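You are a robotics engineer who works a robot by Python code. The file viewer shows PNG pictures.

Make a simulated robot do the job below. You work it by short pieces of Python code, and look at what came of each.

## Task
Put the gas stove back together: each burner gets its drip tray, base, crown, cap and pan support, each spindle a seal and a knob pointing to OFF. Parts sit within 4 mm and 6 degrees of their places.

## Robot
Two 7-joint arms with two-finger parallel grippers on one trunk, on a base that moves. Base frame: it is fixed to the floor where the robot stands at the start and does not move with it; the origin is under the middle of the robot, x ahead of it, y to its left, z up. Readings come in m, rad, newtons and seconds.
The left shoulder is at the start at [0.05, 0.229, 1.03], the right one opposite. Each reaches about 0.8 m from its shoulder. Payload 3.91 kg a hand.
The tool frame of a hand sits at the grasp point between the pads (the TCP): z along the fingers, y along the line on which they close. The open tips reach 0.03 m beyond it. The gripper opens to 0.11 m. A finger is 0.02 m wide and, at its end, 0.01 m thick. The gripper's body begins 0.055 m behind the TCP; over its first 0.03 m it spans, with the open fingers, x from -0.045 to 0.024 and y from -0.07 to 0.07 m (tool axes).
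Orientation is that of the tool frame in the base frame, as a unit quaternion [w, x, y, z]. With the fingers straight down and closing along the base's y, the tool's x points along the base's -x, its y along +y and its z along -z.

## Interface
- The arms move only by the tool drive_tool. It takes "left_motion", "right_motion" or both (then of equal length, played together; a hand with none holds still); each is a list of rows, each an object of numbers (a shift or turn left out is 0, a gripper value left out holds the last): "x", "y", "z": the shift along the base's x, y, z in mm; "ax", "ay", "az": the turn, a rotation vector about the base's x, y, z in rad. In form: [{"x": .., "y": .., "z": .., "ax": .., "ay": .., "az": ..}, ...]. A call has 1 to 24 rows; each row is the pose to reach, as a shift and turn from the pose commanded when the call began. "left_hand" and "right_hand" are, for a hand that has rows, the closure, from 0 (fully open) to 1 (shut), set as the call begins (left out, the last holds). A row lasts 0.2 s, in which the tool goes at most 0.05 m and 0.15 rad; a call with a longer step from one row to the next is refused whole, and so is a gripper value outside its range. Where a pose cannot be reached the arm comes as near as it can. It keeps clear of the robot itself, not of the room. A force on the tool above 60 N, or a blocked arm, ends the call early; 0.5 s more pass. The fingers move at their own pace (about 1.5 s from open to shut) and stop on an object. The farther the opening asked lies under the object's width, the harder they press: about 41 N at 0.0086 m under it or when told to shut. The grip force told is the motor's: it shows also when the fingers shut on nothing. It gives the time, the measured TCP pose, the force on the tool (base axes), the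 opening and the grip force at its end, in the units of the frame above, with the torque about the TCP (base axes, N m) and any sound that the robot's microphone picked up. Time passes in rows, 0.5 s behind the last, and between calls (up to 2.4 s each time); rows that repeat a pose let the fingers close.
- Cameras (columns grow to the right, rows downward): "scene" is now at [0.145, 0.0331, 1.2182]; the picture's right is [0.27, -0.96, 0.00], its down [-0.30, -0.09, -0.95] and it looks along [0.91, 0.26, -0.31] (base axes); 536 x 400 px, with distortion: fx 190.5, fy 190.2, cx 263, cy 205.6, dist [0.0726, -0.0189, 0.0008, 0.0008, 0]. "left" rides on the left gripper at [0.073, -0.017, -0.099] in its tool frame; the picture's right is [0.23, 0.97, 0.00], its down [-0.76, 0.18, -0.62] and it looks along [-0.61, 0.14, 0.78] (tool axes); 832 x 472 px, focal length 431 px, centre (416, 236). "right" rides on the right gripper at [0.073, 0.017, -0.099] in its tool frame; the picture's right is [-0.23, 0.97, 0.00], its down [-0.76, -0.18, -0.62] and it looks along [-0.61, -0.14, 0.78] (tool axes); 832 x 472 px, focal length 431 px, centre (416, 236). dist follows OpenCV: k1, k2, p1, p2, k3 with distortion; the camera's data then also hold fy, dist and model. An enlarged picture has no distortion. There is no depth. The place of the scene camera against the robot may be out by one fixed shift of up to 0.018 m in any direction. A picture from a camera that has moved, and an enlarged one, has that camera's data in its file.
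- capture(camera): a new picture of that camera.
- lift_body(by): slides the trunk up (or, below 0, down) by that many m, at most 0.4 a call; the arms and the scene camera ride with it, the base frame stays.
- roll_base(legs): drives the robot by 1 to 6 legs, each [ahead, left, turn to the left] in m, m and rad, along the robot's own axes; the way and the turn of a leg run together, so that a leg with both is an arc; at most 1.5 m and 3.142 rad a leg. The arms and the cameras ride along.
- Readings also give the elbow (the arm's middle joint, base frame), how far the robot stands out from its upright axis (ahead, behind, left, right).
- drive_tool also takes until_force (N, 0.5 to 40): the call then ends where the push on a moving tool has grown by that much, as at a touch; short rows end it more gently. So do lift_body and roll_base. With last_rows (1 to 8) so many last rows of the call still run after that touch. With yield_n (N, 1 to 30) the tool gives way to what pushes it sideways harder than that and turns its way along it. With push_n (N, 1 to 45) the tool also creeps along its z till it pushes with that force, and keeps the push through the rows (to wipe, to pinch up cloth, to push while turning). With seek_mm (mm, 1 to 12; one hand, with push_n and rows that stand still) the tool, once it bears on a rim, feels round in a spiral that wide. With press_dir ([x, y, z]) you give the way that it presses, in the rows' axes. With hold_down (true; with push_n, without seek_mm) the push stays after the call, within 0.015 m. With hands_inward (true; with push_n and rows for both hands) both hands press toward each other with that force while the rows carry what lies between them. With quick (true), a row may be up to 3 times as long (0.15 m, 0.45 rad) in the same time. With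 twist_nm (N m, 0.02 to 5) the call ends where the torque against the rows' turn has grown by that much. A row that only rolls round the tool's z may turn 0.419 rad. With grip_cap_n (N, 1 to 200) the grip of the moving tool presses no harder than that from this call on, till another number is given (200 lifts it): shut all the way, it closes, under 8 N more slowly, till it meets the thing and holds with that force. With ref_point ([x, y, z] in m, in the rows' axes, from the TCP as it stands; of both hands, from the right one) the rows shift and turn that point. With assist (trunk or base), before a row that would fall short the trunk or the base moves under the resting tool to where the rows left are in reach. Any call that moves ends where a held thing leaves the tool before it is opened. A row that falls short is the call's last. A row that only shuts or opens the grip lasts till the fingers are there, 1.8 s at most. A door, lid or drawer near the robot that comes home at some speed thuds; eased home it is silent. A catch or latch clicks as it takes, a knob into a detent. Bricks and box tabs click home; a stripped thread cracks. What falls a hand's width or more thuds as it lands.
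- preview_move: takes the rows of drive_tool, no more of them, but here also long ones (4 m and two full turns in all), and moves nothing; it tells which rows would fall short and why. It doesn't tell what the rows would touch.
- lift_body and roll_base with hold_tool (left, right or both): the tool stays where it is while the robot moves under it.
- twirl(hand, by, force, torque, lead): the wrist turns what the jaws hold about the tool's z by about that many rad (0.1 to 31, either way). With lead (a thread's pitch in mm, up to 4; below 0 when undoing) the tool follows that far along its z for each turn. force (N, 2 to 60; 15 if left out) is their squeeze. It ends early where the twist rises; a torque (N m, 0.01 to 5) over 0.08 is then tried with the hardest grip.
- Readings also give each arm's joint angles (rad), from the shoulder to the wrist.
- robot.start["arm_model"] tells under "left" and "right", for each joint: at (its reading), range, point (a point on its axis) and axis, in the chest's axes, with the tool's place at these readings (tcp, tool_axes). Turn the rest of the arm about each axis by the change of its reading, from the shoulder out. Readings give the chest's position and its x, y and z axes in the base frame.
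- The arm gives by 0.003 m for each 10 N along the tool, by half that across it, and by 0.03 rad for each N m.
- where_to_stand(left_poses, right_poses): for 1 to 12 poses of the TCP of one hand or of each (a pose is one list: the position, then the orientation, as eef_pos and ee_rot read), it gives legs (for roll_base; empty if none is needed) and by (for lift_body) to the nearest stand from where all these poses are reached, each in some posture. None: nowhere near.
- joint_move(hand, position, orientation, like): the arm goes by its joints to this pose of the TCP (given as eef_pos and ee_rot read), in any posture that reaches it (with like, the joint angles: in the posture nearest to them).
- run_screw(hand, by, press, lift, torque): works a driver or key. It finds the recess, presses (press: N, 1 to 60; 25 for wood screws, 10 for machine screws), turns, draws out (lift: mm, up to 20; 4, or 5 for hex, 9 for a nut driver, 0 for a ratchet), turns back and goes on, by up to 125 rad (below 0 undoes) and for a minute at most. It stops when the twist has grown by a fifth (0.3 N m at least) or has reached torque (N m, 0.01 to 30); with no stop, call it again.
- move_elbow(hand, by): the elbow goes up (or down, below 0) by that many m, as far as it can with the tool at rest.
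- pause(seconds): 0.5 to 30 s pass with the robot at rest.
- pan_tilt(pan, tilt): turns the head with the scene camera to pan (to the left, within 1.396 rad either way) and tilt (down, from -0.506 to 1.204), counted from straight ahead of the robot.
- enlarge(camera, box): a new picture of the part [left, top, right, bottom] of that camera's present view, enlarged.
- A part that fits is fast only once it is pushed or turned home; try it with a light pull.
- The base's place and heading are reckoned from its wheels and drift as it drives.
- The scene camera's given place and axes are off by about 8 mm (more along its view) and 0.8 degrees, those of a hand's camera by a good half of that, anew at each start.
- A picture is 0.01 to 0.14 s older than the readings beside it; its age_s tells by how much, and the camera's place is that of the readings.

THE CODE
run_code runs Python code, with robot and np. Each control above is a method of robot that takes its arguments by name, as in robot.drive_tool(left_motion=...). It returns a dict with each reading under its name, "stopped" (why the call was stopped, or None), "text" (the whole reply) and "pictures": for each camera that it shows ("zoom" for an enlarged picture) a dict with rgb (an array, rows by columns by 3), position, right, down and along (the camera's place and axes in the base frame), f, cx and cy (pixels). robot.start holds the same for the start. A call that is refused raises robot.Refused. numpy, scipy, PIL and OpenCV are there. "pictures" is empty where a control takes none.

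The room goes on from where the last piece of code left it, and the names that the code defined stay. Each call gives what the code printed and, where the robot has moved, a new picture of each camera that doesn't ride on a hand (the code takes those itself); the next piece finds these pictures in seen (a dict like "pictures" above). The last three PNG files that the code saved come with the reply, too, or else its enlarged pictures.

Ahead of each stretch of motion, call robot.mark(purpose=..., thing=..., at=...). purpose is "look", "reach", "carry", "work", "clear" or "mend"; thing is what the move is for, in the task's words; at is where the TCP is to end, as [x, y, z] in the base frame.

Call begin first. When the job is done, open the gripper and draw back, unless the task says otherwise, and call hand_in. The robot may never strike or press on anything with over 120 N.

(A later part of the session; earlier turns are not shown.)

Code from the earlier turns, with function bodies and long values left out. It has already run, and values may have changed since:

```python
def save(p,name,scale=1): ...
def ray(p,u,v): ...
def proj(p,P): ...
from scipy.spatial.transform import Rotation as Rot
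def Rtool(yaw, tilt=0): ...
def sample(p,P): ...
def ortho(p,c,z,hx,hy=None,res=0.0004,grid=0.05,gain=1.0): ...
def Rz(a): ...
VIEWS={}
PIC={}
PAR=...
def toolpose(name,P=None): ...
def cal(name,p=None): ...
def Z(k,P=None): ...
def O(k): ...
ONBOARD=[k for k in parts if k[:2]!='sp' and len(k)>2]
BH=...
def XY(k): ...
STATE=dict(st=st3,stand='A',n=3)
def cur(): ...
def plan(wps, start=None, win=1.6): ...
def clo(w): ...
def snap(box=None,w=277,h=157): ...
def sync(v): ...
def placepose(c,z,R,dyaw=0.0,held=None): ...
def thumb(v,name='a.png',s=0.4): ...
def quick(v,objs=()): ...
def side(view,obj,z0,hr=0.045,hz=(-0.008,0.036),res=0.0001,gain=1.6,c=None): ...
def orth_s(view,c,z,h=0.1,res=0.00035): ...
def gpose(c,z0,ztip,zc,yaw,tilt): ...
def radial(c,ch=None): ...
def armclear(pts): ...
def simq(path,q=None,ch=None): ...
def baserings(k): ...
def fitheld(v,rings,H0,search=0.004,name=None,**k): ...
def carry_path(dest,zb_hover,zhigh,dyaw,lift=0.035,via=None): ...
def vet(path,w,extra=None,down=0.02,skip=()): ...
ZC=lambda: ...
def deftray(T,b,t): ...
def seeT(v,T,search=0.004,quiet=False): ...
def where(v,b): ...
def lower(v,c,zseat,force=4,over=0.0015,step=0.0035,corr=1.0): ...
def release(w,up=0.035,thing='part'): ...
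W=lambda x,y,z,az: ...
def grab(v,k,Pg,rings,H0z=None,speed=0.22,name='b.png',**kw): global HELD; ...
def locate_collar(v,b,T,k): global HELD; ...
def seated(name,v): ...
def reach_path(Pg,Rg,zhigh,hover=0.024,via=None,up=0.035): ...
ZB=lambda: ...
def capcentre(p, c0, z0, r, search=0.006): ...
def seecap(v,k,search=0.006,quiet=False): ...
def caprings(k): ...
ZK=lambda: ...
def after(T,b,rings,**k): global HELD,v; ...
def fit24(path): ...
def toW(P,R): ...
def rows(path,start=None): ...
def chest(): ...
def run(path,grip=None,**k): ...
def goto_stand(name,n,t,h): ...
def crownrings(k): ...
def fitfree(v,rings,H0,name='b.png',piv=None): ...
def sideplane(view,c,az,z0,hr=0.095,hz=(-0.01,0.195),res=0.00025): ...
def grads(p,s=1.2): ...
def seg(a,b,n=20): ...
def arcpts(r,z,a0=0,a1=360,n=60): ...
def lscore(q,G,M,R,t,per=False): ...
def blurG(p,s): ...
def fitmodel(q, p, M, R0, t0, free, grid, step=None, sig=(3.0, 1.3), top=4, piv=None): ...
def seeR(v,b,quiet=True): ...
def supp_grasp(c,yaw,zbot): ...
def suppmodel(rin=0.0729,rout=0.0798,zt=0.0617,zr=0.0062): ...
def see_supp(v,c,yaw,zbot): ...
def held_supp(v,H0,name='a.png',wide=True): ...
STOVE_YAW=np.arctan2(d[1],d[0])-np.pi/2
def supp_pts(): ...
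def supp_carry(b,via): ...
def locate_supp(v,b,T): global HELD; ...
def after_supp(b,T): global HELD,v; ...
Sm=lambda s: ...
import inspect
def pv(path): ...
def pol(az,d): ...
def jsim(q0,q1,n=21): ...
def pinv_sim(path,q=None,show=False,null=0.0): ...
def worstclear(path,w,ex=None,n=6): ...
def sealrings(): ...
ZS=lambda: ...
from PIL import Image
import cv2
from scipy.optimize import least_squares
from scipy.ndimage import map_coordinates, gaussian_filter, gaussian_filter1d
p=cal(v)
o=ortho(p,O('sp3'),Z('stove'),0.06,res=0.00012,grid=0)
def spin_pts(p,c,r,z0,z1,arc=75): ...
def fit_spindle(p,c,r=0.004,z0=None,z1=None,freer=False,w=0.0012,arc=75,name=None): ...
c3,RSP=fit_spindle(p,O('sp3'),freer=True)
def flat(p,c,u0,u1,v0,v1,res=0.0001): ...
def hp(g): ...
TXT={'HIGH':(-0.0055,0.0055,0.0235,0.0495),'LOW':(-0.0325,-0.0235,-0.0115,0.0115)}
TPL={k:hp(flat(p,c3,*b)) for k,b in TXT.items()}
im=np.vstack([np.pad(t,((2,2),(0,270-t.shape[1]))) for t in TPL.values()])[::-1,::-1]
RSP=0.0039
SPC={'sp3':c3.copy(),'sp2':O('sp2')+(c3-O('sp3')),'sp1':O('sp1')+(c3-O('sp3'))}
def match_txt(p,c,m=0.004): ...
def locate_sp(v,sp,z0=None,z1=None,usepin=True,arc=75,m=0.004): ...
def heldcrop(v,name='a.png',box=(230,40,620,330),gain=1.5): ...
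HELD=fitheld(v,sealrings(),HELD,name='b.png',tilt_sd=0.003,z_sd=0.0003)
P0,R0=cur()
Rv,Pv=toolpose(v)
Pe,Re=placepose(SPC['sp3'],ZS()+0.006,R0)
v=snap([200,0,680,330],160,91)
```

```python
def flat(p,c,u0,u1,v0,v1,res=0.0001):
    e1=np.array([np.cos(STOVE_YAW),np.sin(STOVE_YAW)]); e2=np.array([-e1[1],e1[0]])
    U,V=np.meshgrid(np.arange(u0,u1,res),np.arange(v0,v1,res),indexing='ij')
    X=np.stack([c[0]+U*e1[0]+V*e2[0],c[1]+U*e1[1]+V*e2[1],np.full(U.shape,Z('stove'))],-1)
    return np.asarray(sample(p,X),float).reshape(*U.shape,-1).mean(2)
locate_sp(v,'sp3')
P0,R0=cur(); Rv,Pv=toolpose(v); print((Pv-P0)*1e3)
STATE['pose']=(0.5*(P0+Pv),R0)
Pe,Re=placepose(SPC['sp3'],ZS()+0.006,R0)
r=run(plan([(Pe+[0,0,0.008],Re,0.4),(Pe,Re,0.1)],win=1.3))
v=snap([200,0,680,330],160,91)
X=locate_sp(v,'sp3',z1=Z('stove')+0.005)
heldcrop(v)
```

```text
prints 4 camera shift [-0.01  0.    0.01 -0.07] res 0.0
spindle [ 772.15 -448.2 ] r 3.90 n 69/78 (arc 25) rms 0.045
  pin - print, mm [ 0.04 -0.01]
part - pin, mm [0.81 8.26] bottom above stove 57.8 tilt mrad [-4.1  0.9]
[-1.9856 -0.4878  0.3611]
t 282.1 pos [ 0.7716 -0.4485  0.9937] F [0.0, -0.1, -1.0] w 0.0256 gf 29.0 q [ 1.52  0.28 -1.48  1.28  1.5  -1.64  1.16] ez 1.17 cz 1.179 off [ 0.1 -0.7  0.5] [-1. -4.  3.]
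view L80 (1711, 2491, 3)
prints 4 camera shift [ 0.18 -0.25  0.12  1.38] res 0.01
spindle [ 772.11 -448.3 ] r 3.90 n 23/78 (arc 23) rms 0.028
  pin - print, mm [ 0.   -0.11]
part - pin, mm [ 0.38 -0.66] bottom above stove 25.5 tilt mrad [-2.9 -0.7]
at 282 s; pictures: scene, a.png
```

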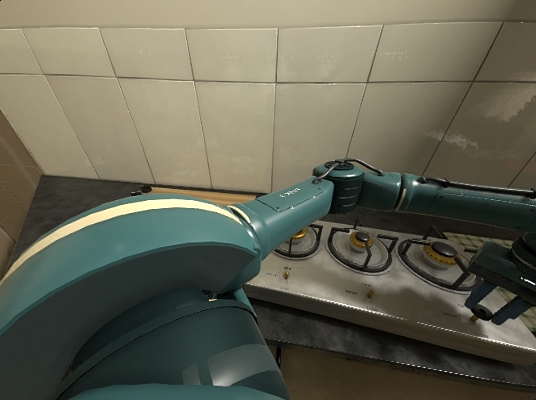

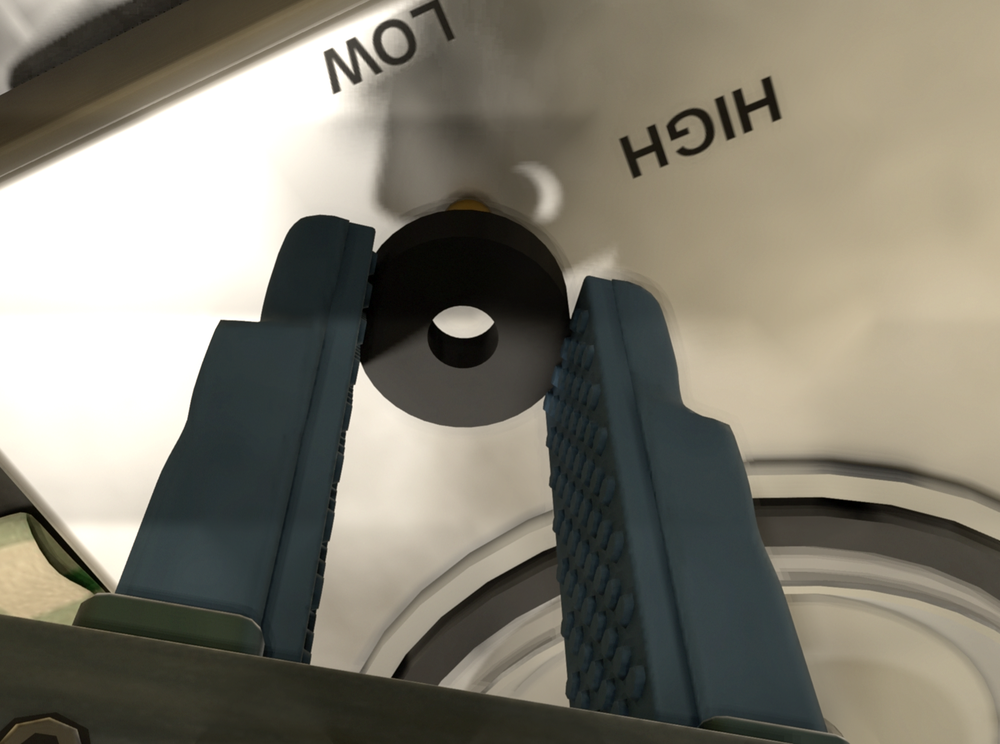

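```python
r=lower(v,SPC['sp3'],Z('stove'),force=6,over=0.002,step=0.0032,corr=0.9)
v=snap([200,0,680,330],160,91)
HELD=fitheld(v,sealrings(),HELD,name='b.png',tilt_sd=0.01,z_sd=0.0005)
X=locate_sp(v,'sp3',usepin=False)
print(r['left_force'],r['left_torque'],[l for l in r['text'].split('\n') if 'sound' in l or 'heard' in l])
heldcrop(v)
```

```text
t 283.5 pos [ 0.7734 -0.447   0.9895] F [-0.3, 0.9, 1.6] w 0.0256 gf 28.8 q [ 1.51  0.29 -1.48  1.28  1.49 -1.63  1.16] ez 1.16 cz 1.179 off [ 1.9  0.9 23. ] [-2. -2. -1.]
   >> stopped in row 4 (left hand): the force on the tool changed by as much as was asked; the commanded pose now lies on the row's line, as far along as the tool got
part bottom above its seat, mm: 21.0
view L81 (1711, 2491, 3)
in hand: shift [-0.03 -0.03 -0.05] tilt deg [-0.26  0.23] inliers  128/150(-0.04) 108/108(0.12) 146/150(0.01) | at [-0.63 -0.11 33.49]
prints 4 camera shift [-0.06 -0.37  0.17  2.33] res 0.02
part - pin, mm [1.79 0.59] bottom above stove 20.8 tilt mrad [ 1.3 -3.6]
[-0.3, 0.9, 1.6] [0.04, -0.01, 0.04] []
at 283 s; pictures: scene, b.png, a.png
```

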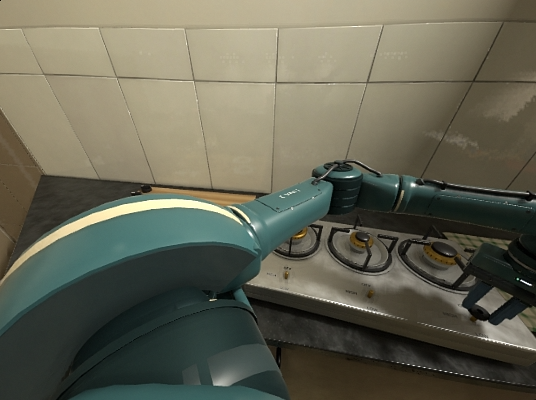

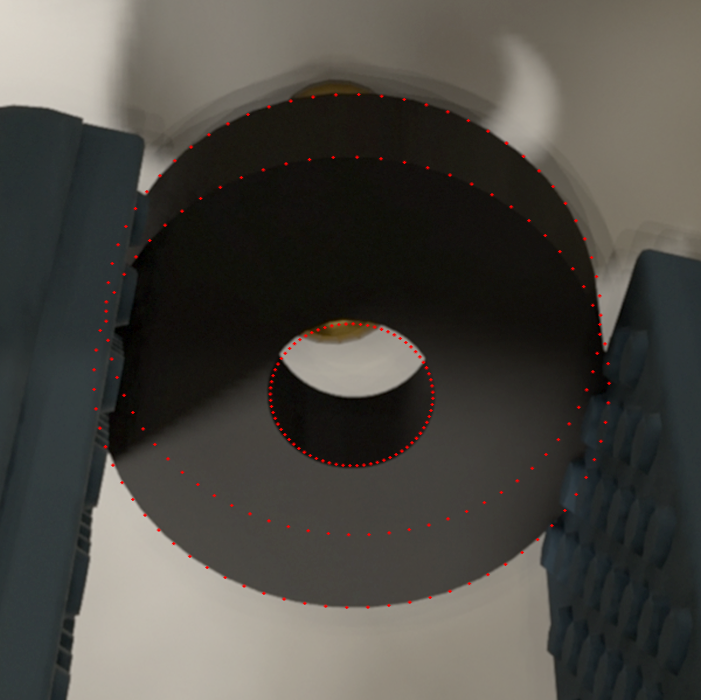

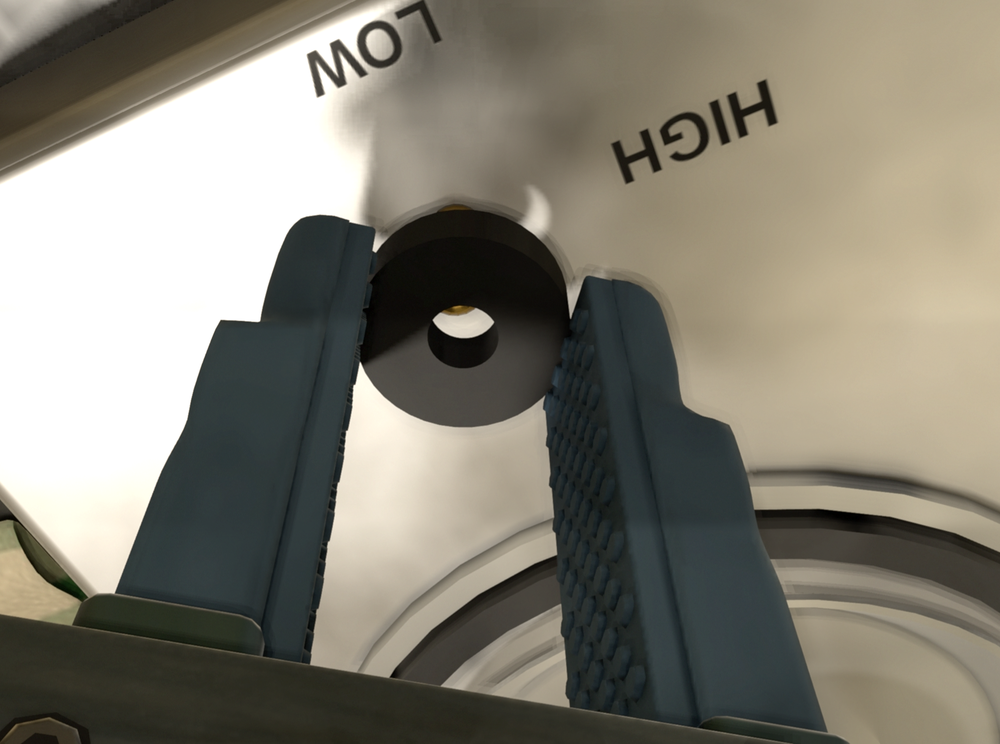

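```python
sync(v); P0,R0=cur()
d=np.r_[SPC['sp3']-X[:2],0]*1.1
robot.mark(purpose='work',thing='seal',at=[float(SPC['sp3'][0]),float(SPC['sp3'][1]),0.9685])
r=run([(P0+d*min(1,(i+1)/4),R0) for i in range(11)],push_n=4)
print(r['text'][:200]); print(r['stopped'])
v=snap([200,0,680,330],160,91)
HELD=fitheld(v,sealrings(),HELD,name='b.png',tilt_sd=0.01,z_sd=0.0005)
X=locate_sp(v,'sp3',usepin=False)
heldcrop(v)
```

```text
t 285.9 pos [ 0.7705 -0.4479  0.9859] F [-0.3, -0.1, -0.4] w 0.0256 gf 29.0 q [ 1.51  0.28 -1.48  1.28  1.49 -1.63  1.16] ez 1.16 cz 1.179 off [-0.8 -0.  -3.5] [-1.  1. -0.]
t: 285.9
left_eef_pos: [0.7724, -0.4487, 0.9859]
left_ee_rot: [0.002, 0.266, 0.964, 0.0]
left_force: [-0.3, -0.1, -0.4]
left_mean force: [2.27, 0.99, 3.53]
left_torque: [-0.01, -0.01, -0.01]
left_grip
None
view L82 (1711, 2491, 3)
in hand: shift [-0.05 -0.06  0.12] tilt deg [-0.13  0.15] inliers  126/148(-0.03) 113/118(0.10) 147/150(0.01) | at [-0.55 -0.1  33.36]
prints 4 camera shift [ 0.34 -0.34  0.61  2.24] res 0.02
part - pin, mm [-0.44 -0.26] bottom above stove 18.6 tilt mrad [ 4.9 -5.1]
at 286 s; pictures: scene, b.png, a.png
```

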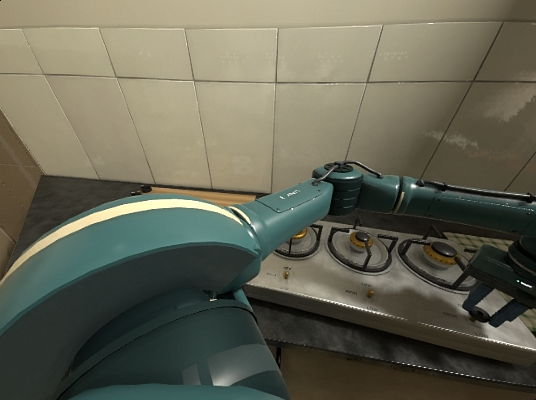

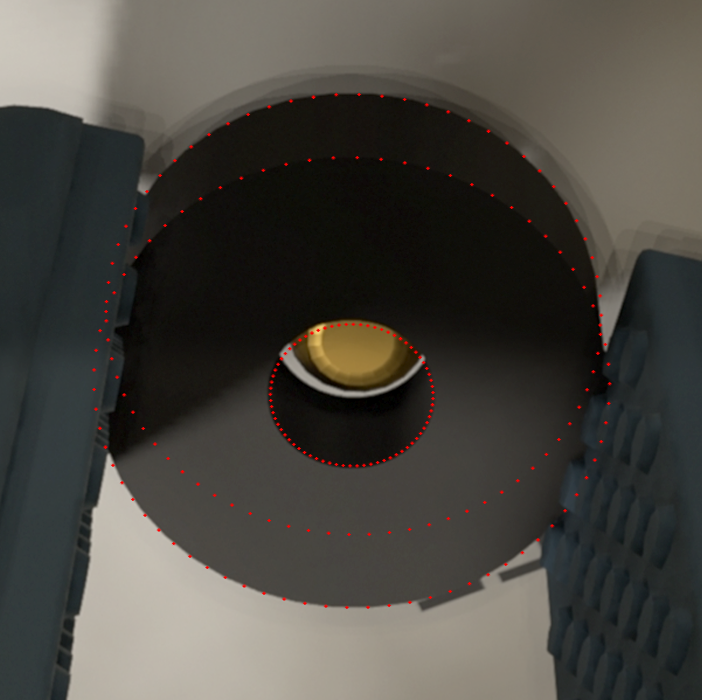

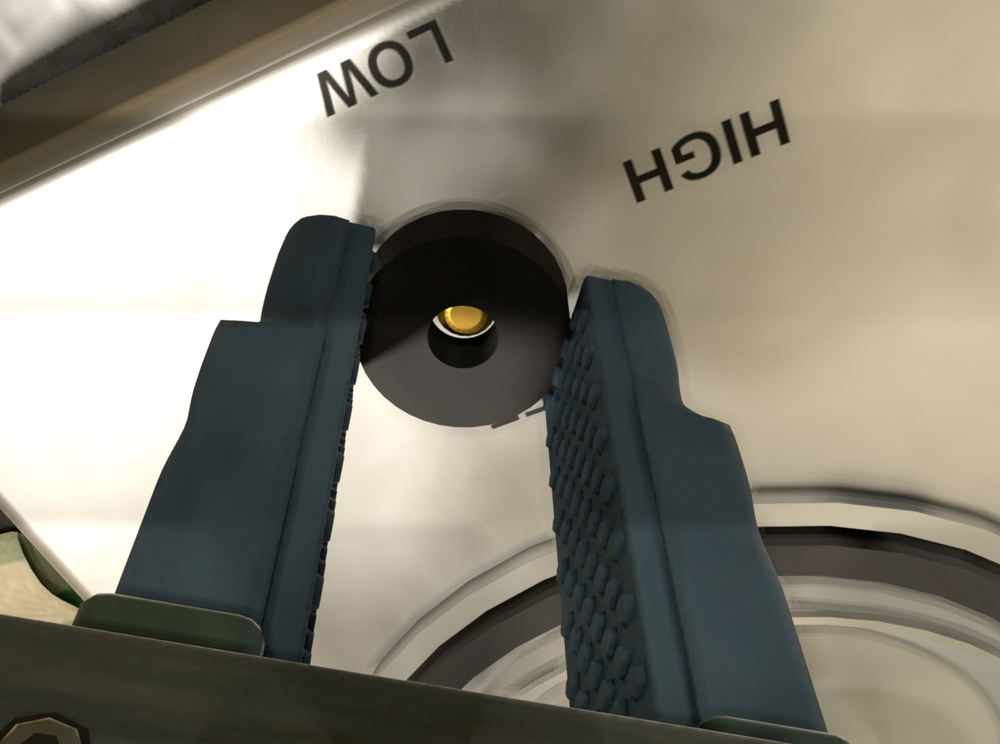

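```python
r=lower(v,SPC['sp3'],Z('stove'),force=8,over=0.003,step=0.004,corr=0.5)
v=snap([200,0,680,330],160,91)
HELD=fitheld(v,sealrings(),HELD,name='b.png',tilt_sd=0.01,z_sd=0.0005)
X=locate_sp(v,'sp3',usepin=False)
print(r['text'][:120], [l for l in r['text'].split('\n') if 'sound' in l or 'heard' in l or 'click' in l])
heldcrop(v)
```

```text
t 287.4 pos [ 0.7704 -0.447   0.9692] F [0.6, 0.4, 6.6] w 0.0252 gf 28.5 q [ 1.48  0.28 -1.49  1.28  1.46 -1.6   1.16] ez 1.15 cz 1.179 off [-0.9  1.   3.8] [-1. -1.  2.]
part bottom above its seat, mm: 0.8
view L83 (1711, 2491, 3)
in hand: shift [ 0.28 -0.38 -0.  ] tilt deg [-0.14  0.17] inliers  120/144(-0.04) 56/86(0.07) 123/150(0.02) | at [-0.48 -0.14 33.37]
prints 4 camera shift [ 0.54 -0.52  0.31  1.67] res 0.02
part - pin, mm [-0.04  0.19] bottom above stove 0.8 tilt mrad [ 5.8 -6.1]
t: 287.4
left_eef_pos: [0.7723, -0.4478, 0.9692]
left_ee_rot: [0.003, 0.265, 0.964, 0.0]
left_force: [0.6, 0.4, 6.6]
lef []
at 287 s; pictures: scene, b.png, a.png
```

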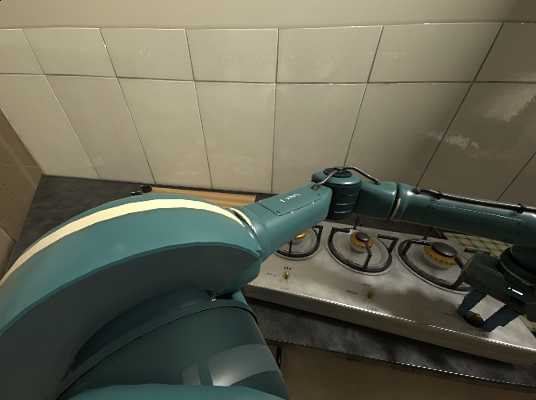

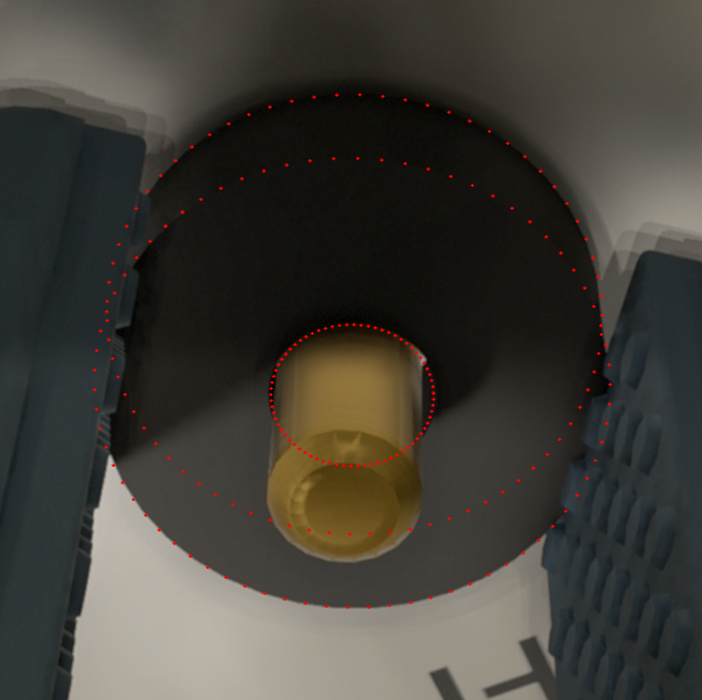

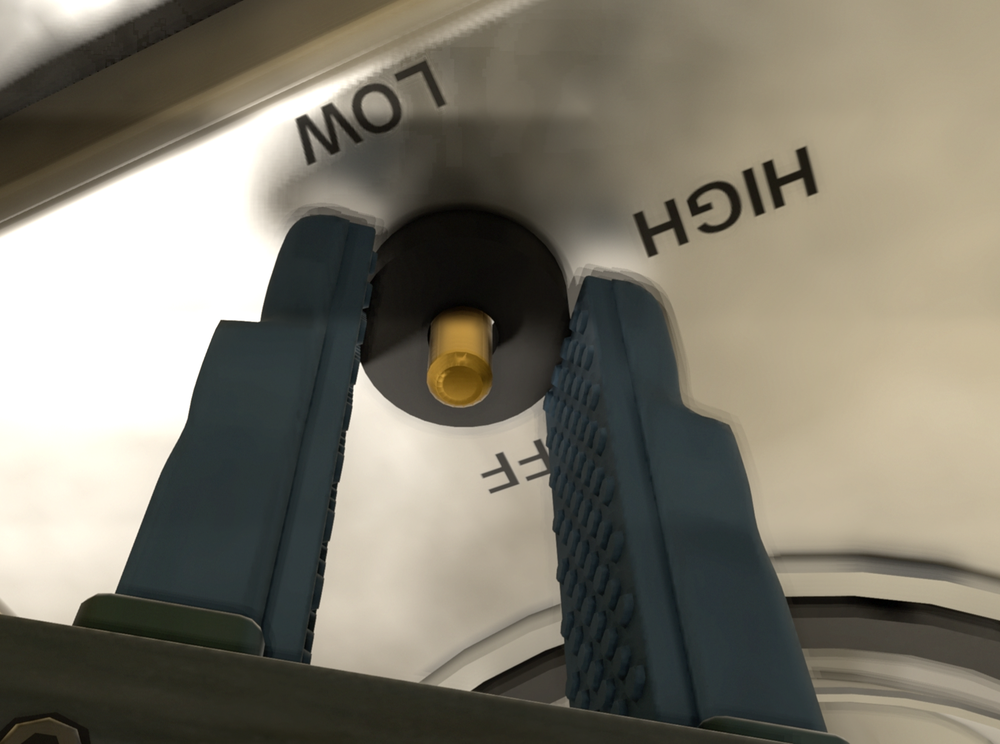

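```python
VS=v
def objcrop(v,X,half=0.04,size=600,gain=2.2):
    p=cal(v); uv=np.asarray(proj(p,np.array([X]))).ravel(); D=np.dot(np.array(X)-p['position'],p['along']); h=half*p['f']/D
    im=Image.fromarray(np.uint8(255*np.clip(p['rgb']/255.0*gain,0,1)**0.8)).crop([int(uv[0]-h),int(uv[1]-h),int(uv[0]+h),int(uv[1]+h)])
    return im.resize((size,size),Image.LANCZOS)
XK=np.array([0.914,0.340,Z('board')+0.016])
vs=[]
for name in VIEWS:
    if name not in PIC: continue
    try: p=cal(name)
    except Exception: continue
    uv=np.asarray(proj(p,np.array([XK]))).ravel(); D=np.dot(XK-p['position'],p['along'])
    H_,W_=p['rgb'].shape[:2]
    if D>0 and 0.02*p['f']/D<uv[0]<W_-0.02*p['f']/D and 0.02*p['f']/D<uv[1]<H_-0.02*p['f']/D: vs.append((round(p['f']/D/1000,1),name))
print(sorted(vs)[::-1])
names=[n for _,n in sorted(vs)[::-1][:12]]
sheetim=Image.new('RGB',(1600,1200))
for i,n in enumerate(names): sheetim.paste(objcrop(n,XK,size=400),((i%4)*400,(i//4)*400))
sheetim.save('a.png')
```

```text
[(np.float64(7.1), 'L73'), (np.float64(7.0), 'L74'), (np.float64(5.7), 'L6'), (np.float64(5.6), 'L64'), (np.float64(5.5), 'L65'), (np.float64(5.4), 'L5'), (np.float64(4.0), 'L7'), (np.float64(3.8), 'R2'), (np.float64(3.6), 'L4'), (np.float64(3.3), 'L2'), (np.float64(2.9), 'L41'), (np.float64(1.6), 'S2')]
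at 287 s; pictures: a.png
```

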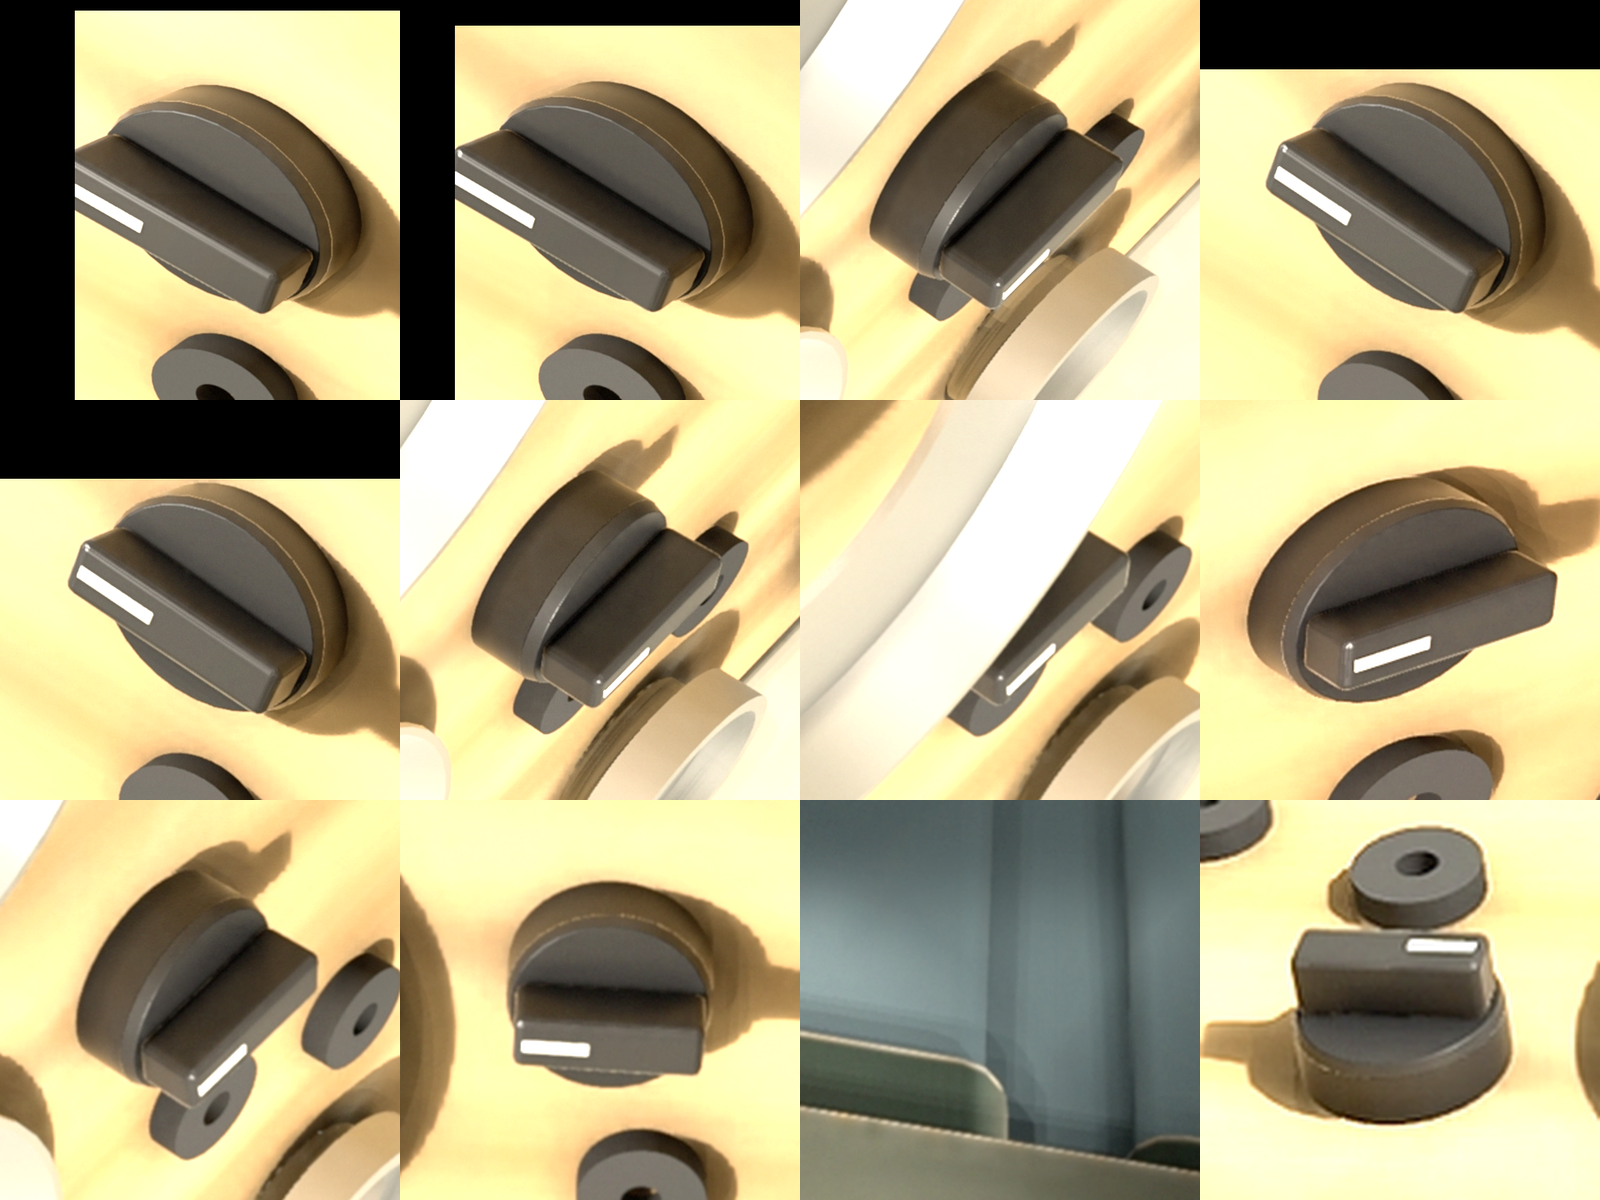

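```python
def lg(p):
    if '_lg' not in p: p['_lg']=gaussian_filter(np.log(p['rgb'].astype(np.float32).mean(2)+8),1.0)
    return p['_lg']
KP=dict(r0=0.020,r1=0.020,z1=0.014,u0=0.003,u1=0.018,hw=0.0018,zm=0.030,bl=0.019,bw=0.0055)
def knob_curves(K,a0,da,arc=75,far=True):
    # returns points, outward offsets (object frame), polarity (+1: brighter outward)
    X=[];N=[];S_=[]
    for a in a0+np.radians(np.linspace(-arc,arc,50)):
        n=np.array([np.cos(a),np.sin(a),0]); X.append(n*K['r0']); N.append(n); S_.append(1)
    if far:
        for s in (1,-1):
            a=a0+s*da; n=np.array([np.cos(a),np.sin(a),0])
            for f in np.linspace(0.15,0.85,6): X.append(n*(K['r0']+f*(K['r1']-K['r0']))+[0,0,f*K['z1']]); N.append(n); S_.append(1)
        for a in a0+np.pi+np.radians(np.linspace(-80,80,44)):
            n=np.array([np.cos(a),np.sin(a),0]); X.append(n*K['r1']+[0,0,K['z1']]); N.append(n); S_.append(1)
    for s in (1,-1):
        for f in np.linspace(0.08,0.92,16): X.append(np.array([K['u0']+f*(K['u1']-K['u0']),s*K['hw'],K['zm']])); N.append(np.array([0,s,0.])); S_.append(-1)
    for u,s in ((K['u0'],-1),(K['u1'],1)):
        for f in np.linspace(-0.6,0.6,6): X.append(np.array([u,f*K['hw'],K['zm']])); N.append(np.array([s,0,0.])); S_.append(-1)
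    return np.array(X),np.array(N),np.array(S_)
def pj(p,X):
    d=X-np.asarray(p['position']); z=d@np.asarray(p['along'])
    return np.stack([p['cx']+p['f']*(d@np.asarray(p['right']))/z,p['cy']+p['f']*(d@np.asarray(p['down']))/z],-1),z
def camdir(p,R,t,r):
    c=R.T@(np.asarray(p['position'])-t); return np.arctan2(c[1],c[0]),np.arccos(min(1,r/np.hypot(c[0],c[1])))
def edge_meas(p,Xw,Nw,Tw,S_,w,minst=0.25):
    uv,z=pj(p,Xw); ut,_=pj(p,Xw+Tw*1e-4); un,_=pj(p,Xw+Nw*1e-4)
    tt=ut-uv; tt/=np.linalg.norm(tt,axis=1,keepdims=True)+1e-12; nn=np.c_[-tt[:,1],tt[:,0]]
    nn*=np.sign(((un-uv)*nn).sum(1))[:,None]
    sc=p['f']/z; wp=w*sc.mean(); ss=np.arange(-np.ceil(wp)-3,np.ceil(wp)+3.01,0.5)
    q=uv[:,None,:]+ss[None,:,None]*nn[:,None,:]; G=lg(p)
    f=map_coordinates(G,[q[...,1],q[...,0]],order=1,mode='nearest')
    g=gaussian_filter1d(f,1.5,axis=1,order=1)*S_[:,None]; g2=g.copy(); g2[:,np.abs(ss)>wp+0.5]=-9
    k=g2.argmax(1); i=np.arange(len(uv)); den=g[i,k-1]-2*g[i,k]+g[i,k+1]
    sub=np.clip(0.5*(g[i,k-1]-g[i,k+1])/np.where(np.abs(den)>1e-9,den,1),-1,1)
    st=(f[i,np.minimum(k+5,len(ss)-1)]-f[i,np.maximum(k-5,0)])*S_
    ok=(st>minst)&(uv[:,0]>8)&(uv[:,1]>8)&(uv[:,0]<G.shape[1]-8)&(uv[:,1]<G.shape[0]-8)&(g[i,k]>=g[i,k-1])&(g[i,k]>=g[i,k+1])
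    return uv+(ss[k]+0.5*sub)[:,None]*nn,nn,ok,sc
def knob_tang(X,N,K,far=True):
    T=np.cross([0,0,1.0],N)
    if far: T[50:62]=[0,0,1.0]
    return T
def knob_fit(ps,R0,t0,free=(0,1,5),shape=(),ws=(0.003,0.0015,0.0007,0.0004),prior=None,K=None,arc=75,far=True,vshift=False):
    K=dict(KP if K is None else K); x=np.zeros(6+len(shape)+(3*len(ps) if vshift else 0)); K0=dict(K)
    idx=list(free)+list(range(6,len(x)))
    def un(x):
        Kk=dict(K0); Kk.update({k:K0[k]+x[6+j]*1e-3 for j,k in enumerate(shape)})
        return R0@Rot.from_rotvec(np.radians(x[3:6])).as_matrix(),t0+R0@x[:3]*1e-3,Kk
    sh=lambda x,j:(x[6+len(shape)+3*j:9+len(shape)+3*j]*1e-3 if vshift else 0)
    for w in ws:
        R,t,K=un(x); ms=[]
        for j,p in enumerate(ps):
            a0,da=camdir(p,R,t,K['r0']); X,N,S_=knob_curves(K,a0,da,arc,far)
            ms.append((a0,da)+edge_meas(p,X@R.T+t+sh(x,j),N@R.T,knob_tang(X,N,K,far)@R.T,S_,w))
        def res(y):
            xx=x.copy(); xx[idx]=y; R,t,K=un(xx); out=[]
            for j,(p,(a0,da,m,nn,ok,sc)) in enumerate(zip(ps,ms)):
                X,_,_=knob_curves(K,a0,da,arc,far); uv,_=pj(p,X@R.T+t+sh(xx,j)); out.append((((uv-m)*nn).sum(1)/sc*1e3/0.08)[ok])
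            if prior is not None: out.append(xx[:6]/np.array(prior))
            if vshift: out.append(xx[6+len(shape):]/0.25)
            return np.concatenate(out)
        s=least_squares(res,x[idx],loss='cauchy',f_scale=max(1,w*1e3/0.4)); x[idx]=s.x
    R,t,K=un(x); rr=res(x[idx])
    print('knob fit: shift',np.round(x[:3],2),'turn',np.round(x[3:6],2),'inliers %d/%d'%((np.abs(rr)<2).sum(),sum(len(m[4]) for m in ms)),'med %.3f'%(np.median(np.abs(rr))*0.08))
    return R,t,K
from PIL import ImageDraw
def knob_draw(p,R,t,K=None,half=0.032,size=500,gain=2.0):
    K=K or KP; a0,da=camdir(p,R,t,K['r0']); X,_,_=knob_curves(K,a0,da); uv,_=pj(p,X@R.T+t)
    c,z=pj(p,(t+R@[0,0,0.015])[None]); c=c[0]; h=half*p['f']/z[0]; b=[int(c[0]-h),int(c[1]-h),int(c[0]-h)+int(2*h),int(c[1]-h)+int(2*h)]
    im=Image.fromarray(np.uint8(255*np.clip(p['rgb']/255.0*gain,0,1)**0.8)).crop(b).resize((size,size),Image.LANCZOS); d=ImageDraw.Draw(im); k=size/(b[2]-b[0])
    for u,w_ in uv: x,y=(u+0.5-b[0])*k,(w_+0.5-b[1])*k; d.ellipse([x-1,y-1,x+1,y+1],fill=(255,0,0))
    return im
nm=['L73','L64','L65','L6','R2','L2']
ps=[cal(n) for n in nm]
RK,tK,K=knob_fit(ps,Rz(np.radians(-80)),np.r_[0.914,0.340,Z('board')])
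RK,tK,K=knob_fit(ps,RK,tK,shape=('r0','r1','z1','u0','u1','hw','zm'),ws=(0.0015,0.001,0.0006,0.0004),vshift=True)
print({k:round(x*1e3,2) for k,x in K.items()},tK,np.degrees(np.arctan2(RK[1,0],RK[0,0])))
sheetim=Image.new('RGB',(1500,1000))
for i,p in enumerate(ps): sheetim.paste(knob_draw(p,RK,tK,K),((i%3)*500,(i//3)*500))
sheetim.save('a.png')
```

```text
knob fit: shift [-1.65  1.57  0.  ] turn [0.   0.   1.83] inliers 186/900 med 0.197
knob fit: shift [-0.11  0.95  0.  ] turn [ 0.    0.   -2.11] inliers 623/900 med 0.035
{'r0': np.float64(20.96), 'r1': np.float64(19.98), 'z1': np.float64(14.5), 'u0': np.float64(4.01), 'u1': np.float64(17.23), 'hw': np.float64(1.41), 'zm': np.float64(28.99), 'bl': 19.0, 'bw': 5.5} [0.9162 0.3422 0.872 ] -80.27445661446852
at 287 s; pictures: a.png
```

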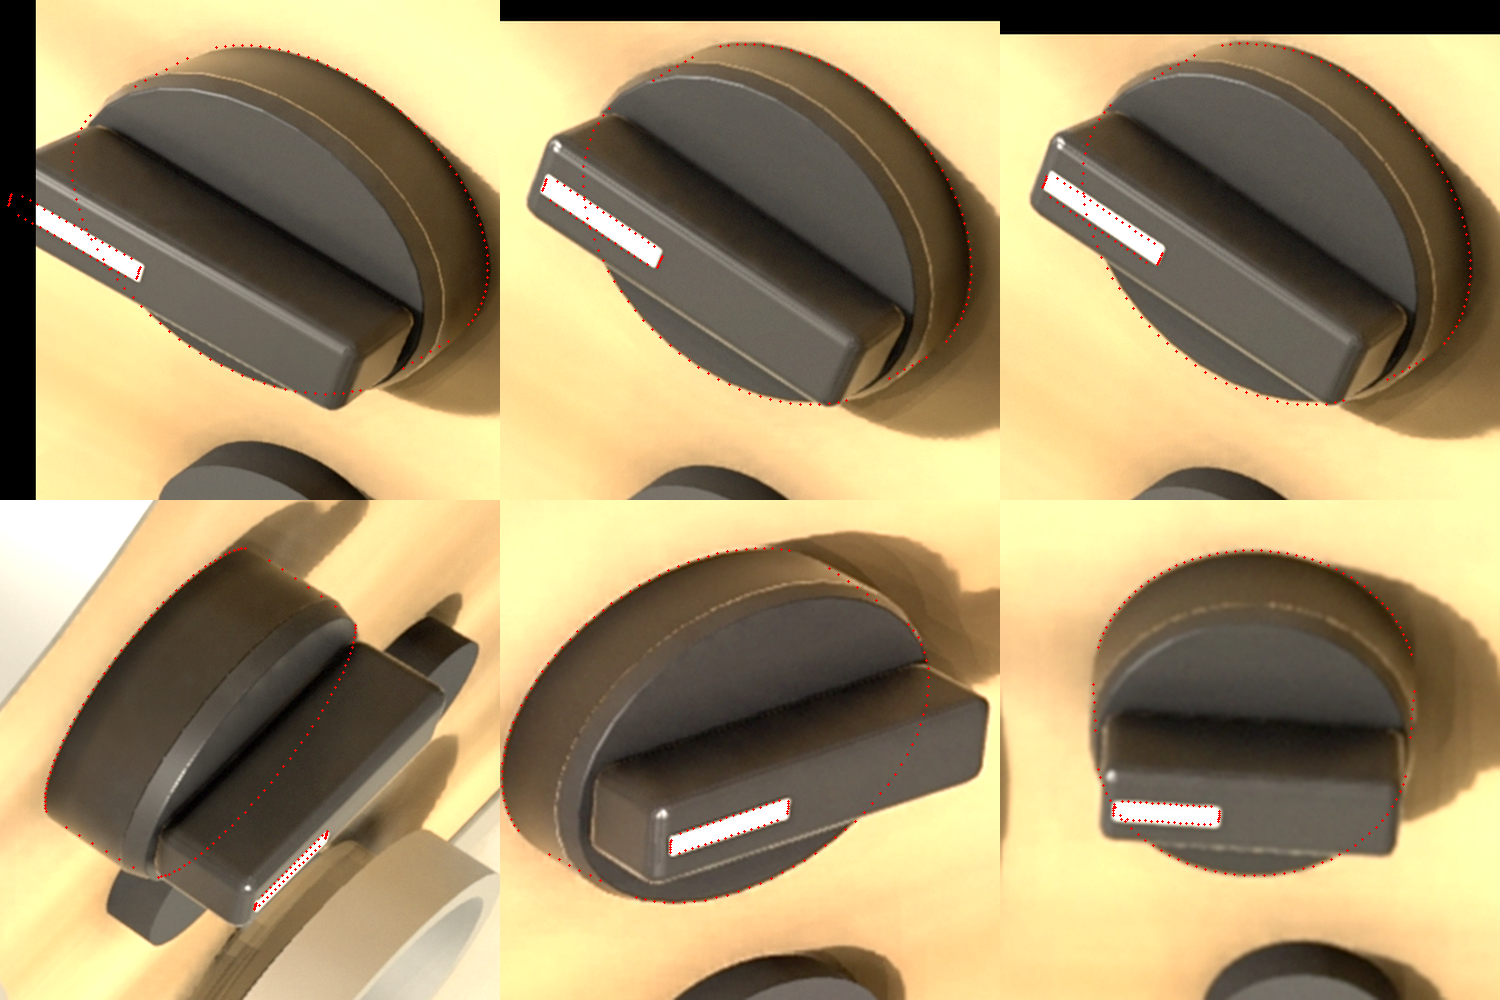

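```python
KP.update(K)
KN={'knobA':(RK,tK)}
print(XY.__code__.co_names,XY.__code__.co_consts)
PAR['o:knobA']=tK[:2]*1e3 if False else PAR.get('o:knobA',None)
if PAR['o:knobA'] is None: del PAR['o:knobA']
print(XY('knobA'),XY('knobB'),XY('knobC'))
BH['sp3']=[(0.004,0.021),(0.014,0.008)]
def yawof(R): return np.arctan2(R[1,0],R[0,0])
GY=yawof(RK); Rg=Rtool(GY,0); Pg=np.r_[tK[:2],Z('board')+0.0178+0.030]
P0,R0=cur(); Rv,Pv=toolpose(v); print((Pv-P0)*1e3)
path=reach_path(Pg,Rg,1.055,hover=0.019,via=[(0.83,-0.34,1.055,0.1),(0.935,-0.07,1.055,0.45),(0.945,0.20,1.01,0.85)],up=0.045)
print(len(path),worstclear(path,0.037)); qe=pinv_sim(path+[(Pg,Rg)]); simq(path); print(pv(path+[(Pg,Rg)]))
for P,R in path: print(np.round(P,3))
thumb(v)
```

```text
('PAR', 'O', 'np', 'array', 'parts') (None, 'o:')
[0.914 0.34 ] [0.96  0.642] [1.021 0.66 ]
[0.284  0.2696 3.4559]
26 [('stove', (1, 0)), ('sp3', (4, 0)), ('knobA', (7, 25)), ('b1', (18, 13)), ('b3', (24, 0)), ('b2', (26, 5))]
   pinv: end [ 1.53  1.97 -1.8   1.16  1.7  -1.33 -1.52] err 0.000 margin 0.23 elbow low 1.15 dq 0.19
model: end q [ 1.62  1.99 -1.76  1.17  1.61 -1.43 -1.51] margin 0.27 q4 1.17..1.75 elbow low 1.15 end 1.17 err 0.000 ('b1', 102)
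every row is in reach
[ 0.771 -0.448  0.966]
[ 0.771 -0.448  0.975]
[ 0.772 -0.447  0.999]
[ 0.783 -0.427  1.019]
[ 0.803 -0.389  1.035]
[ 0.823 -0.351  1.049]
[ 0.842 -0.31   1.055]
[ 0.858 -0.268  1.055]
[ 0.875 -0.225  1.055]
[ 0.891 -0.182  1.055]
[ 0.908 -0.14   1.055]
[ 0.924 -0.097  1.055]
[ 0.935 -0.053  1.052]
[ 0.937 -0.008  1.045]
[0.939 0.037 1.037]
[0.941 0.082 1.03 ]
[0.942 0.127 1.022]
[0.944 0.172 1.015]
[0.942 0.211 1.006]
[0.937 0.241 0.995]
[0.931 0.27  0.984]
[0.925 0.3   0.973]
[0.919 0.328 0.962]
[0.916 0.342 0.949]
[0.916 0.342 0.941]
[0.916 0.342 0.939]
at 287 s; pictures: scene, a.png
```

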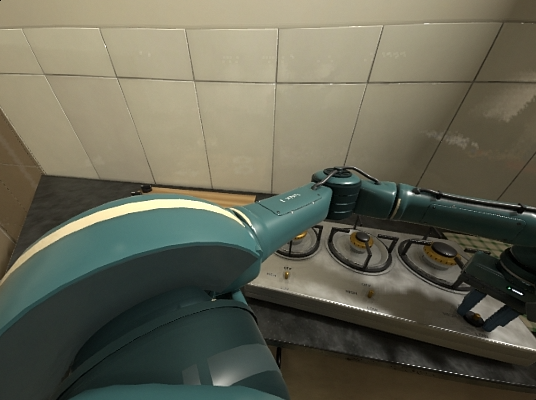

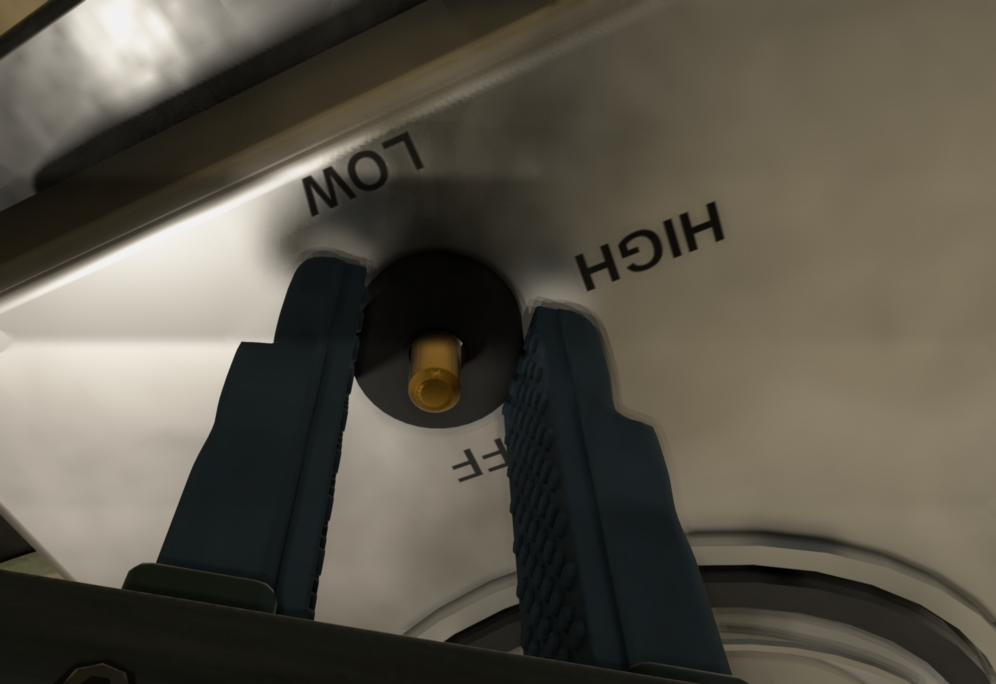

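```python
STATE['pose']=(P0+[0,0,0.001],R0)
path[0]=(P0+[0,0,0.003],R0)
robot.mark(purpose='reach',thing='knob',at=[float(x) for x in Pg])
r=run(path,grip=clo(0.036))
v=snap([100,0,760,330],208,118)
RK2,tK2,_=knob_fit([cal(v)],RK,tK,free=(0,1,2,5),prior=[3,3,1,1,1,3])
P0,R0=cur(); Rv,Pv=toolpose(v); print((Pv-P0)*1e3,(tK2-tK)*1e3,np.degrees(yawof(RK2)))
knob_draw(cal(v),RK2,tK2,size=800,half=0.045).save('a.png')
```

```text
t 293.3 pos [0.9164 0.3422 0.9384] F [-0.5, -0.4, 0.3] w 0.0364 gf 0.2 q [ 1.55  1.98 -1.75  1.18  1.66 -1.39 -1.52] ez 1.18 cz 1.182 off [ 0.2  0.  -0.4] [ 1.  2. -4.]
view L84 (1320, 2640, 3)
knob fit: shift [-0.43 -0.01  1.07] turn [0.  0.  0.8] inliers 81/150 med 0.042
[-0.3448 -0.3911 -0.2037] [-0.0869  0.4228  1.0698] -79.46984732013799
at 293 s; pictures: scene, a.png
```

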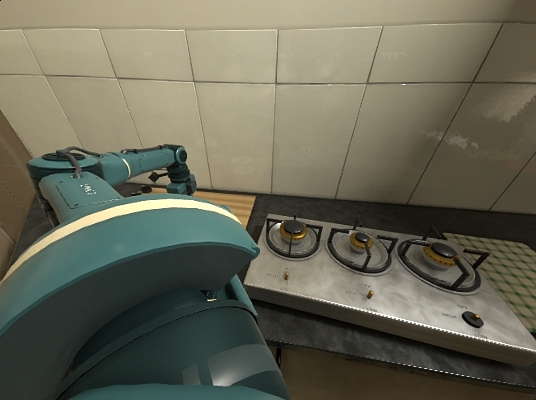

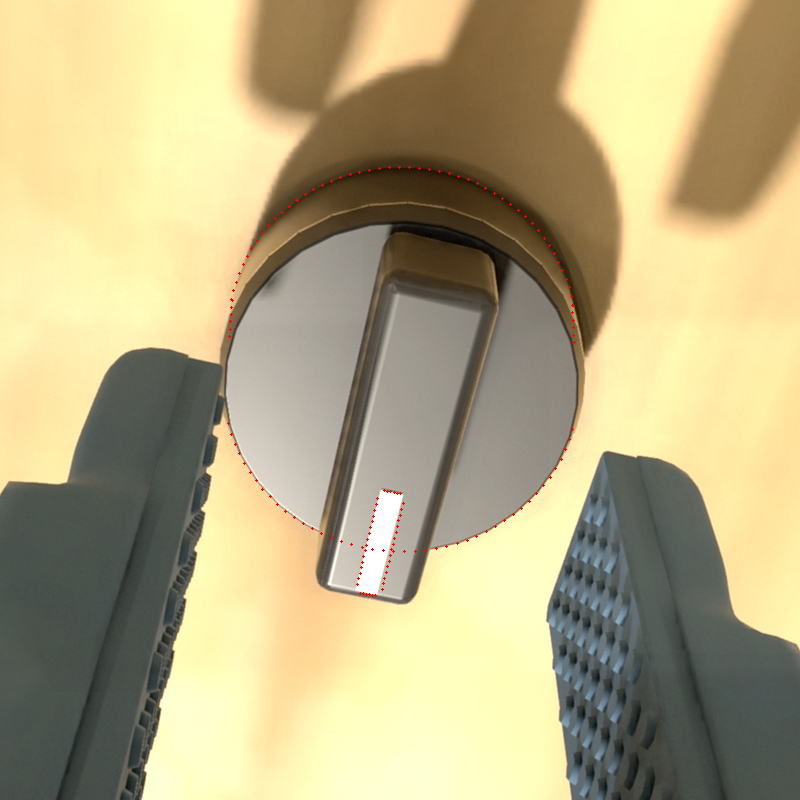

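```python
def grab_knob(v,RK,tK,Pg,Rg,name):
    global HELD
    r=run(plan([(Pg,Rg,0.18)],win=1.2),until_force=6)
    r=run([cur()],grip=1.0,grip_cap_n=200)
    v=snap([200,30,680,330],160,100)
    Rv,Pv=toolpose(v)
    R,t,_=knob_fit([cal(v)],RK,tK,free=(0,1,2,3,4,5),prior=[3,3,1.5,0.4,0.4,1.0],ws=(0.002,0.001,0.0006,0.0004))
    HELD=(Rv.T@R,Rv.T@(t-Pv)); print('held',np.round(HELD[1]*1e3,2),'\n',np.round(HELD[0],3))
    if name in ONBOARD: ONBOARD.remove(name)
    knob_draw(cal(v),R,t,size=800,half=0.04).save('a.png')
    return v
GY=yawof(RK2); Rg=Rtool(GY,0); Pg=tK2+[0,0,0.0475]
v=grab_knob(v,RK2,tK2,Pg,Rg,'knobA')
```

```text
t 294.6 pos [0.9167 0.3421 0.919 ] F [-0.4, 0.1, 0.7] w 0.0364 gf 0.1 q [ 1.56  1.96 -1.82  1.15  1.68 -1.34 -1.51] ez 1.18 cz 1.182 off [ 0.6 -0.5 -1.6] [3. 0. 1.]
t 295.4 pos [0.9167 0.3421 0.919 ] F [0.1, -0.4, -0.3] w 0.0108 gf 41.4 q [ 1.56  1.97 -1.82  1.15  1.68 -1.34 -1.51] ez 1.18 cz 1.182 off [ 0.5 -0.5 -1.4] [ 1. -1.  1.]
view L85 (1416, 2342, 3)
knob fit: shift [-0.02  1.43 -1.48] turn [0.4  0.92 0.31] inliers 65/150 med 0.024
held [-0.08 -0.17 48.33] 
 [[-1.     0.005 -0.012]
 [ 0.005  1.    -0.004]
 [ 0.012 -0.004 -1.   ]]
at 295 s; pictures: scene, a.png
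```

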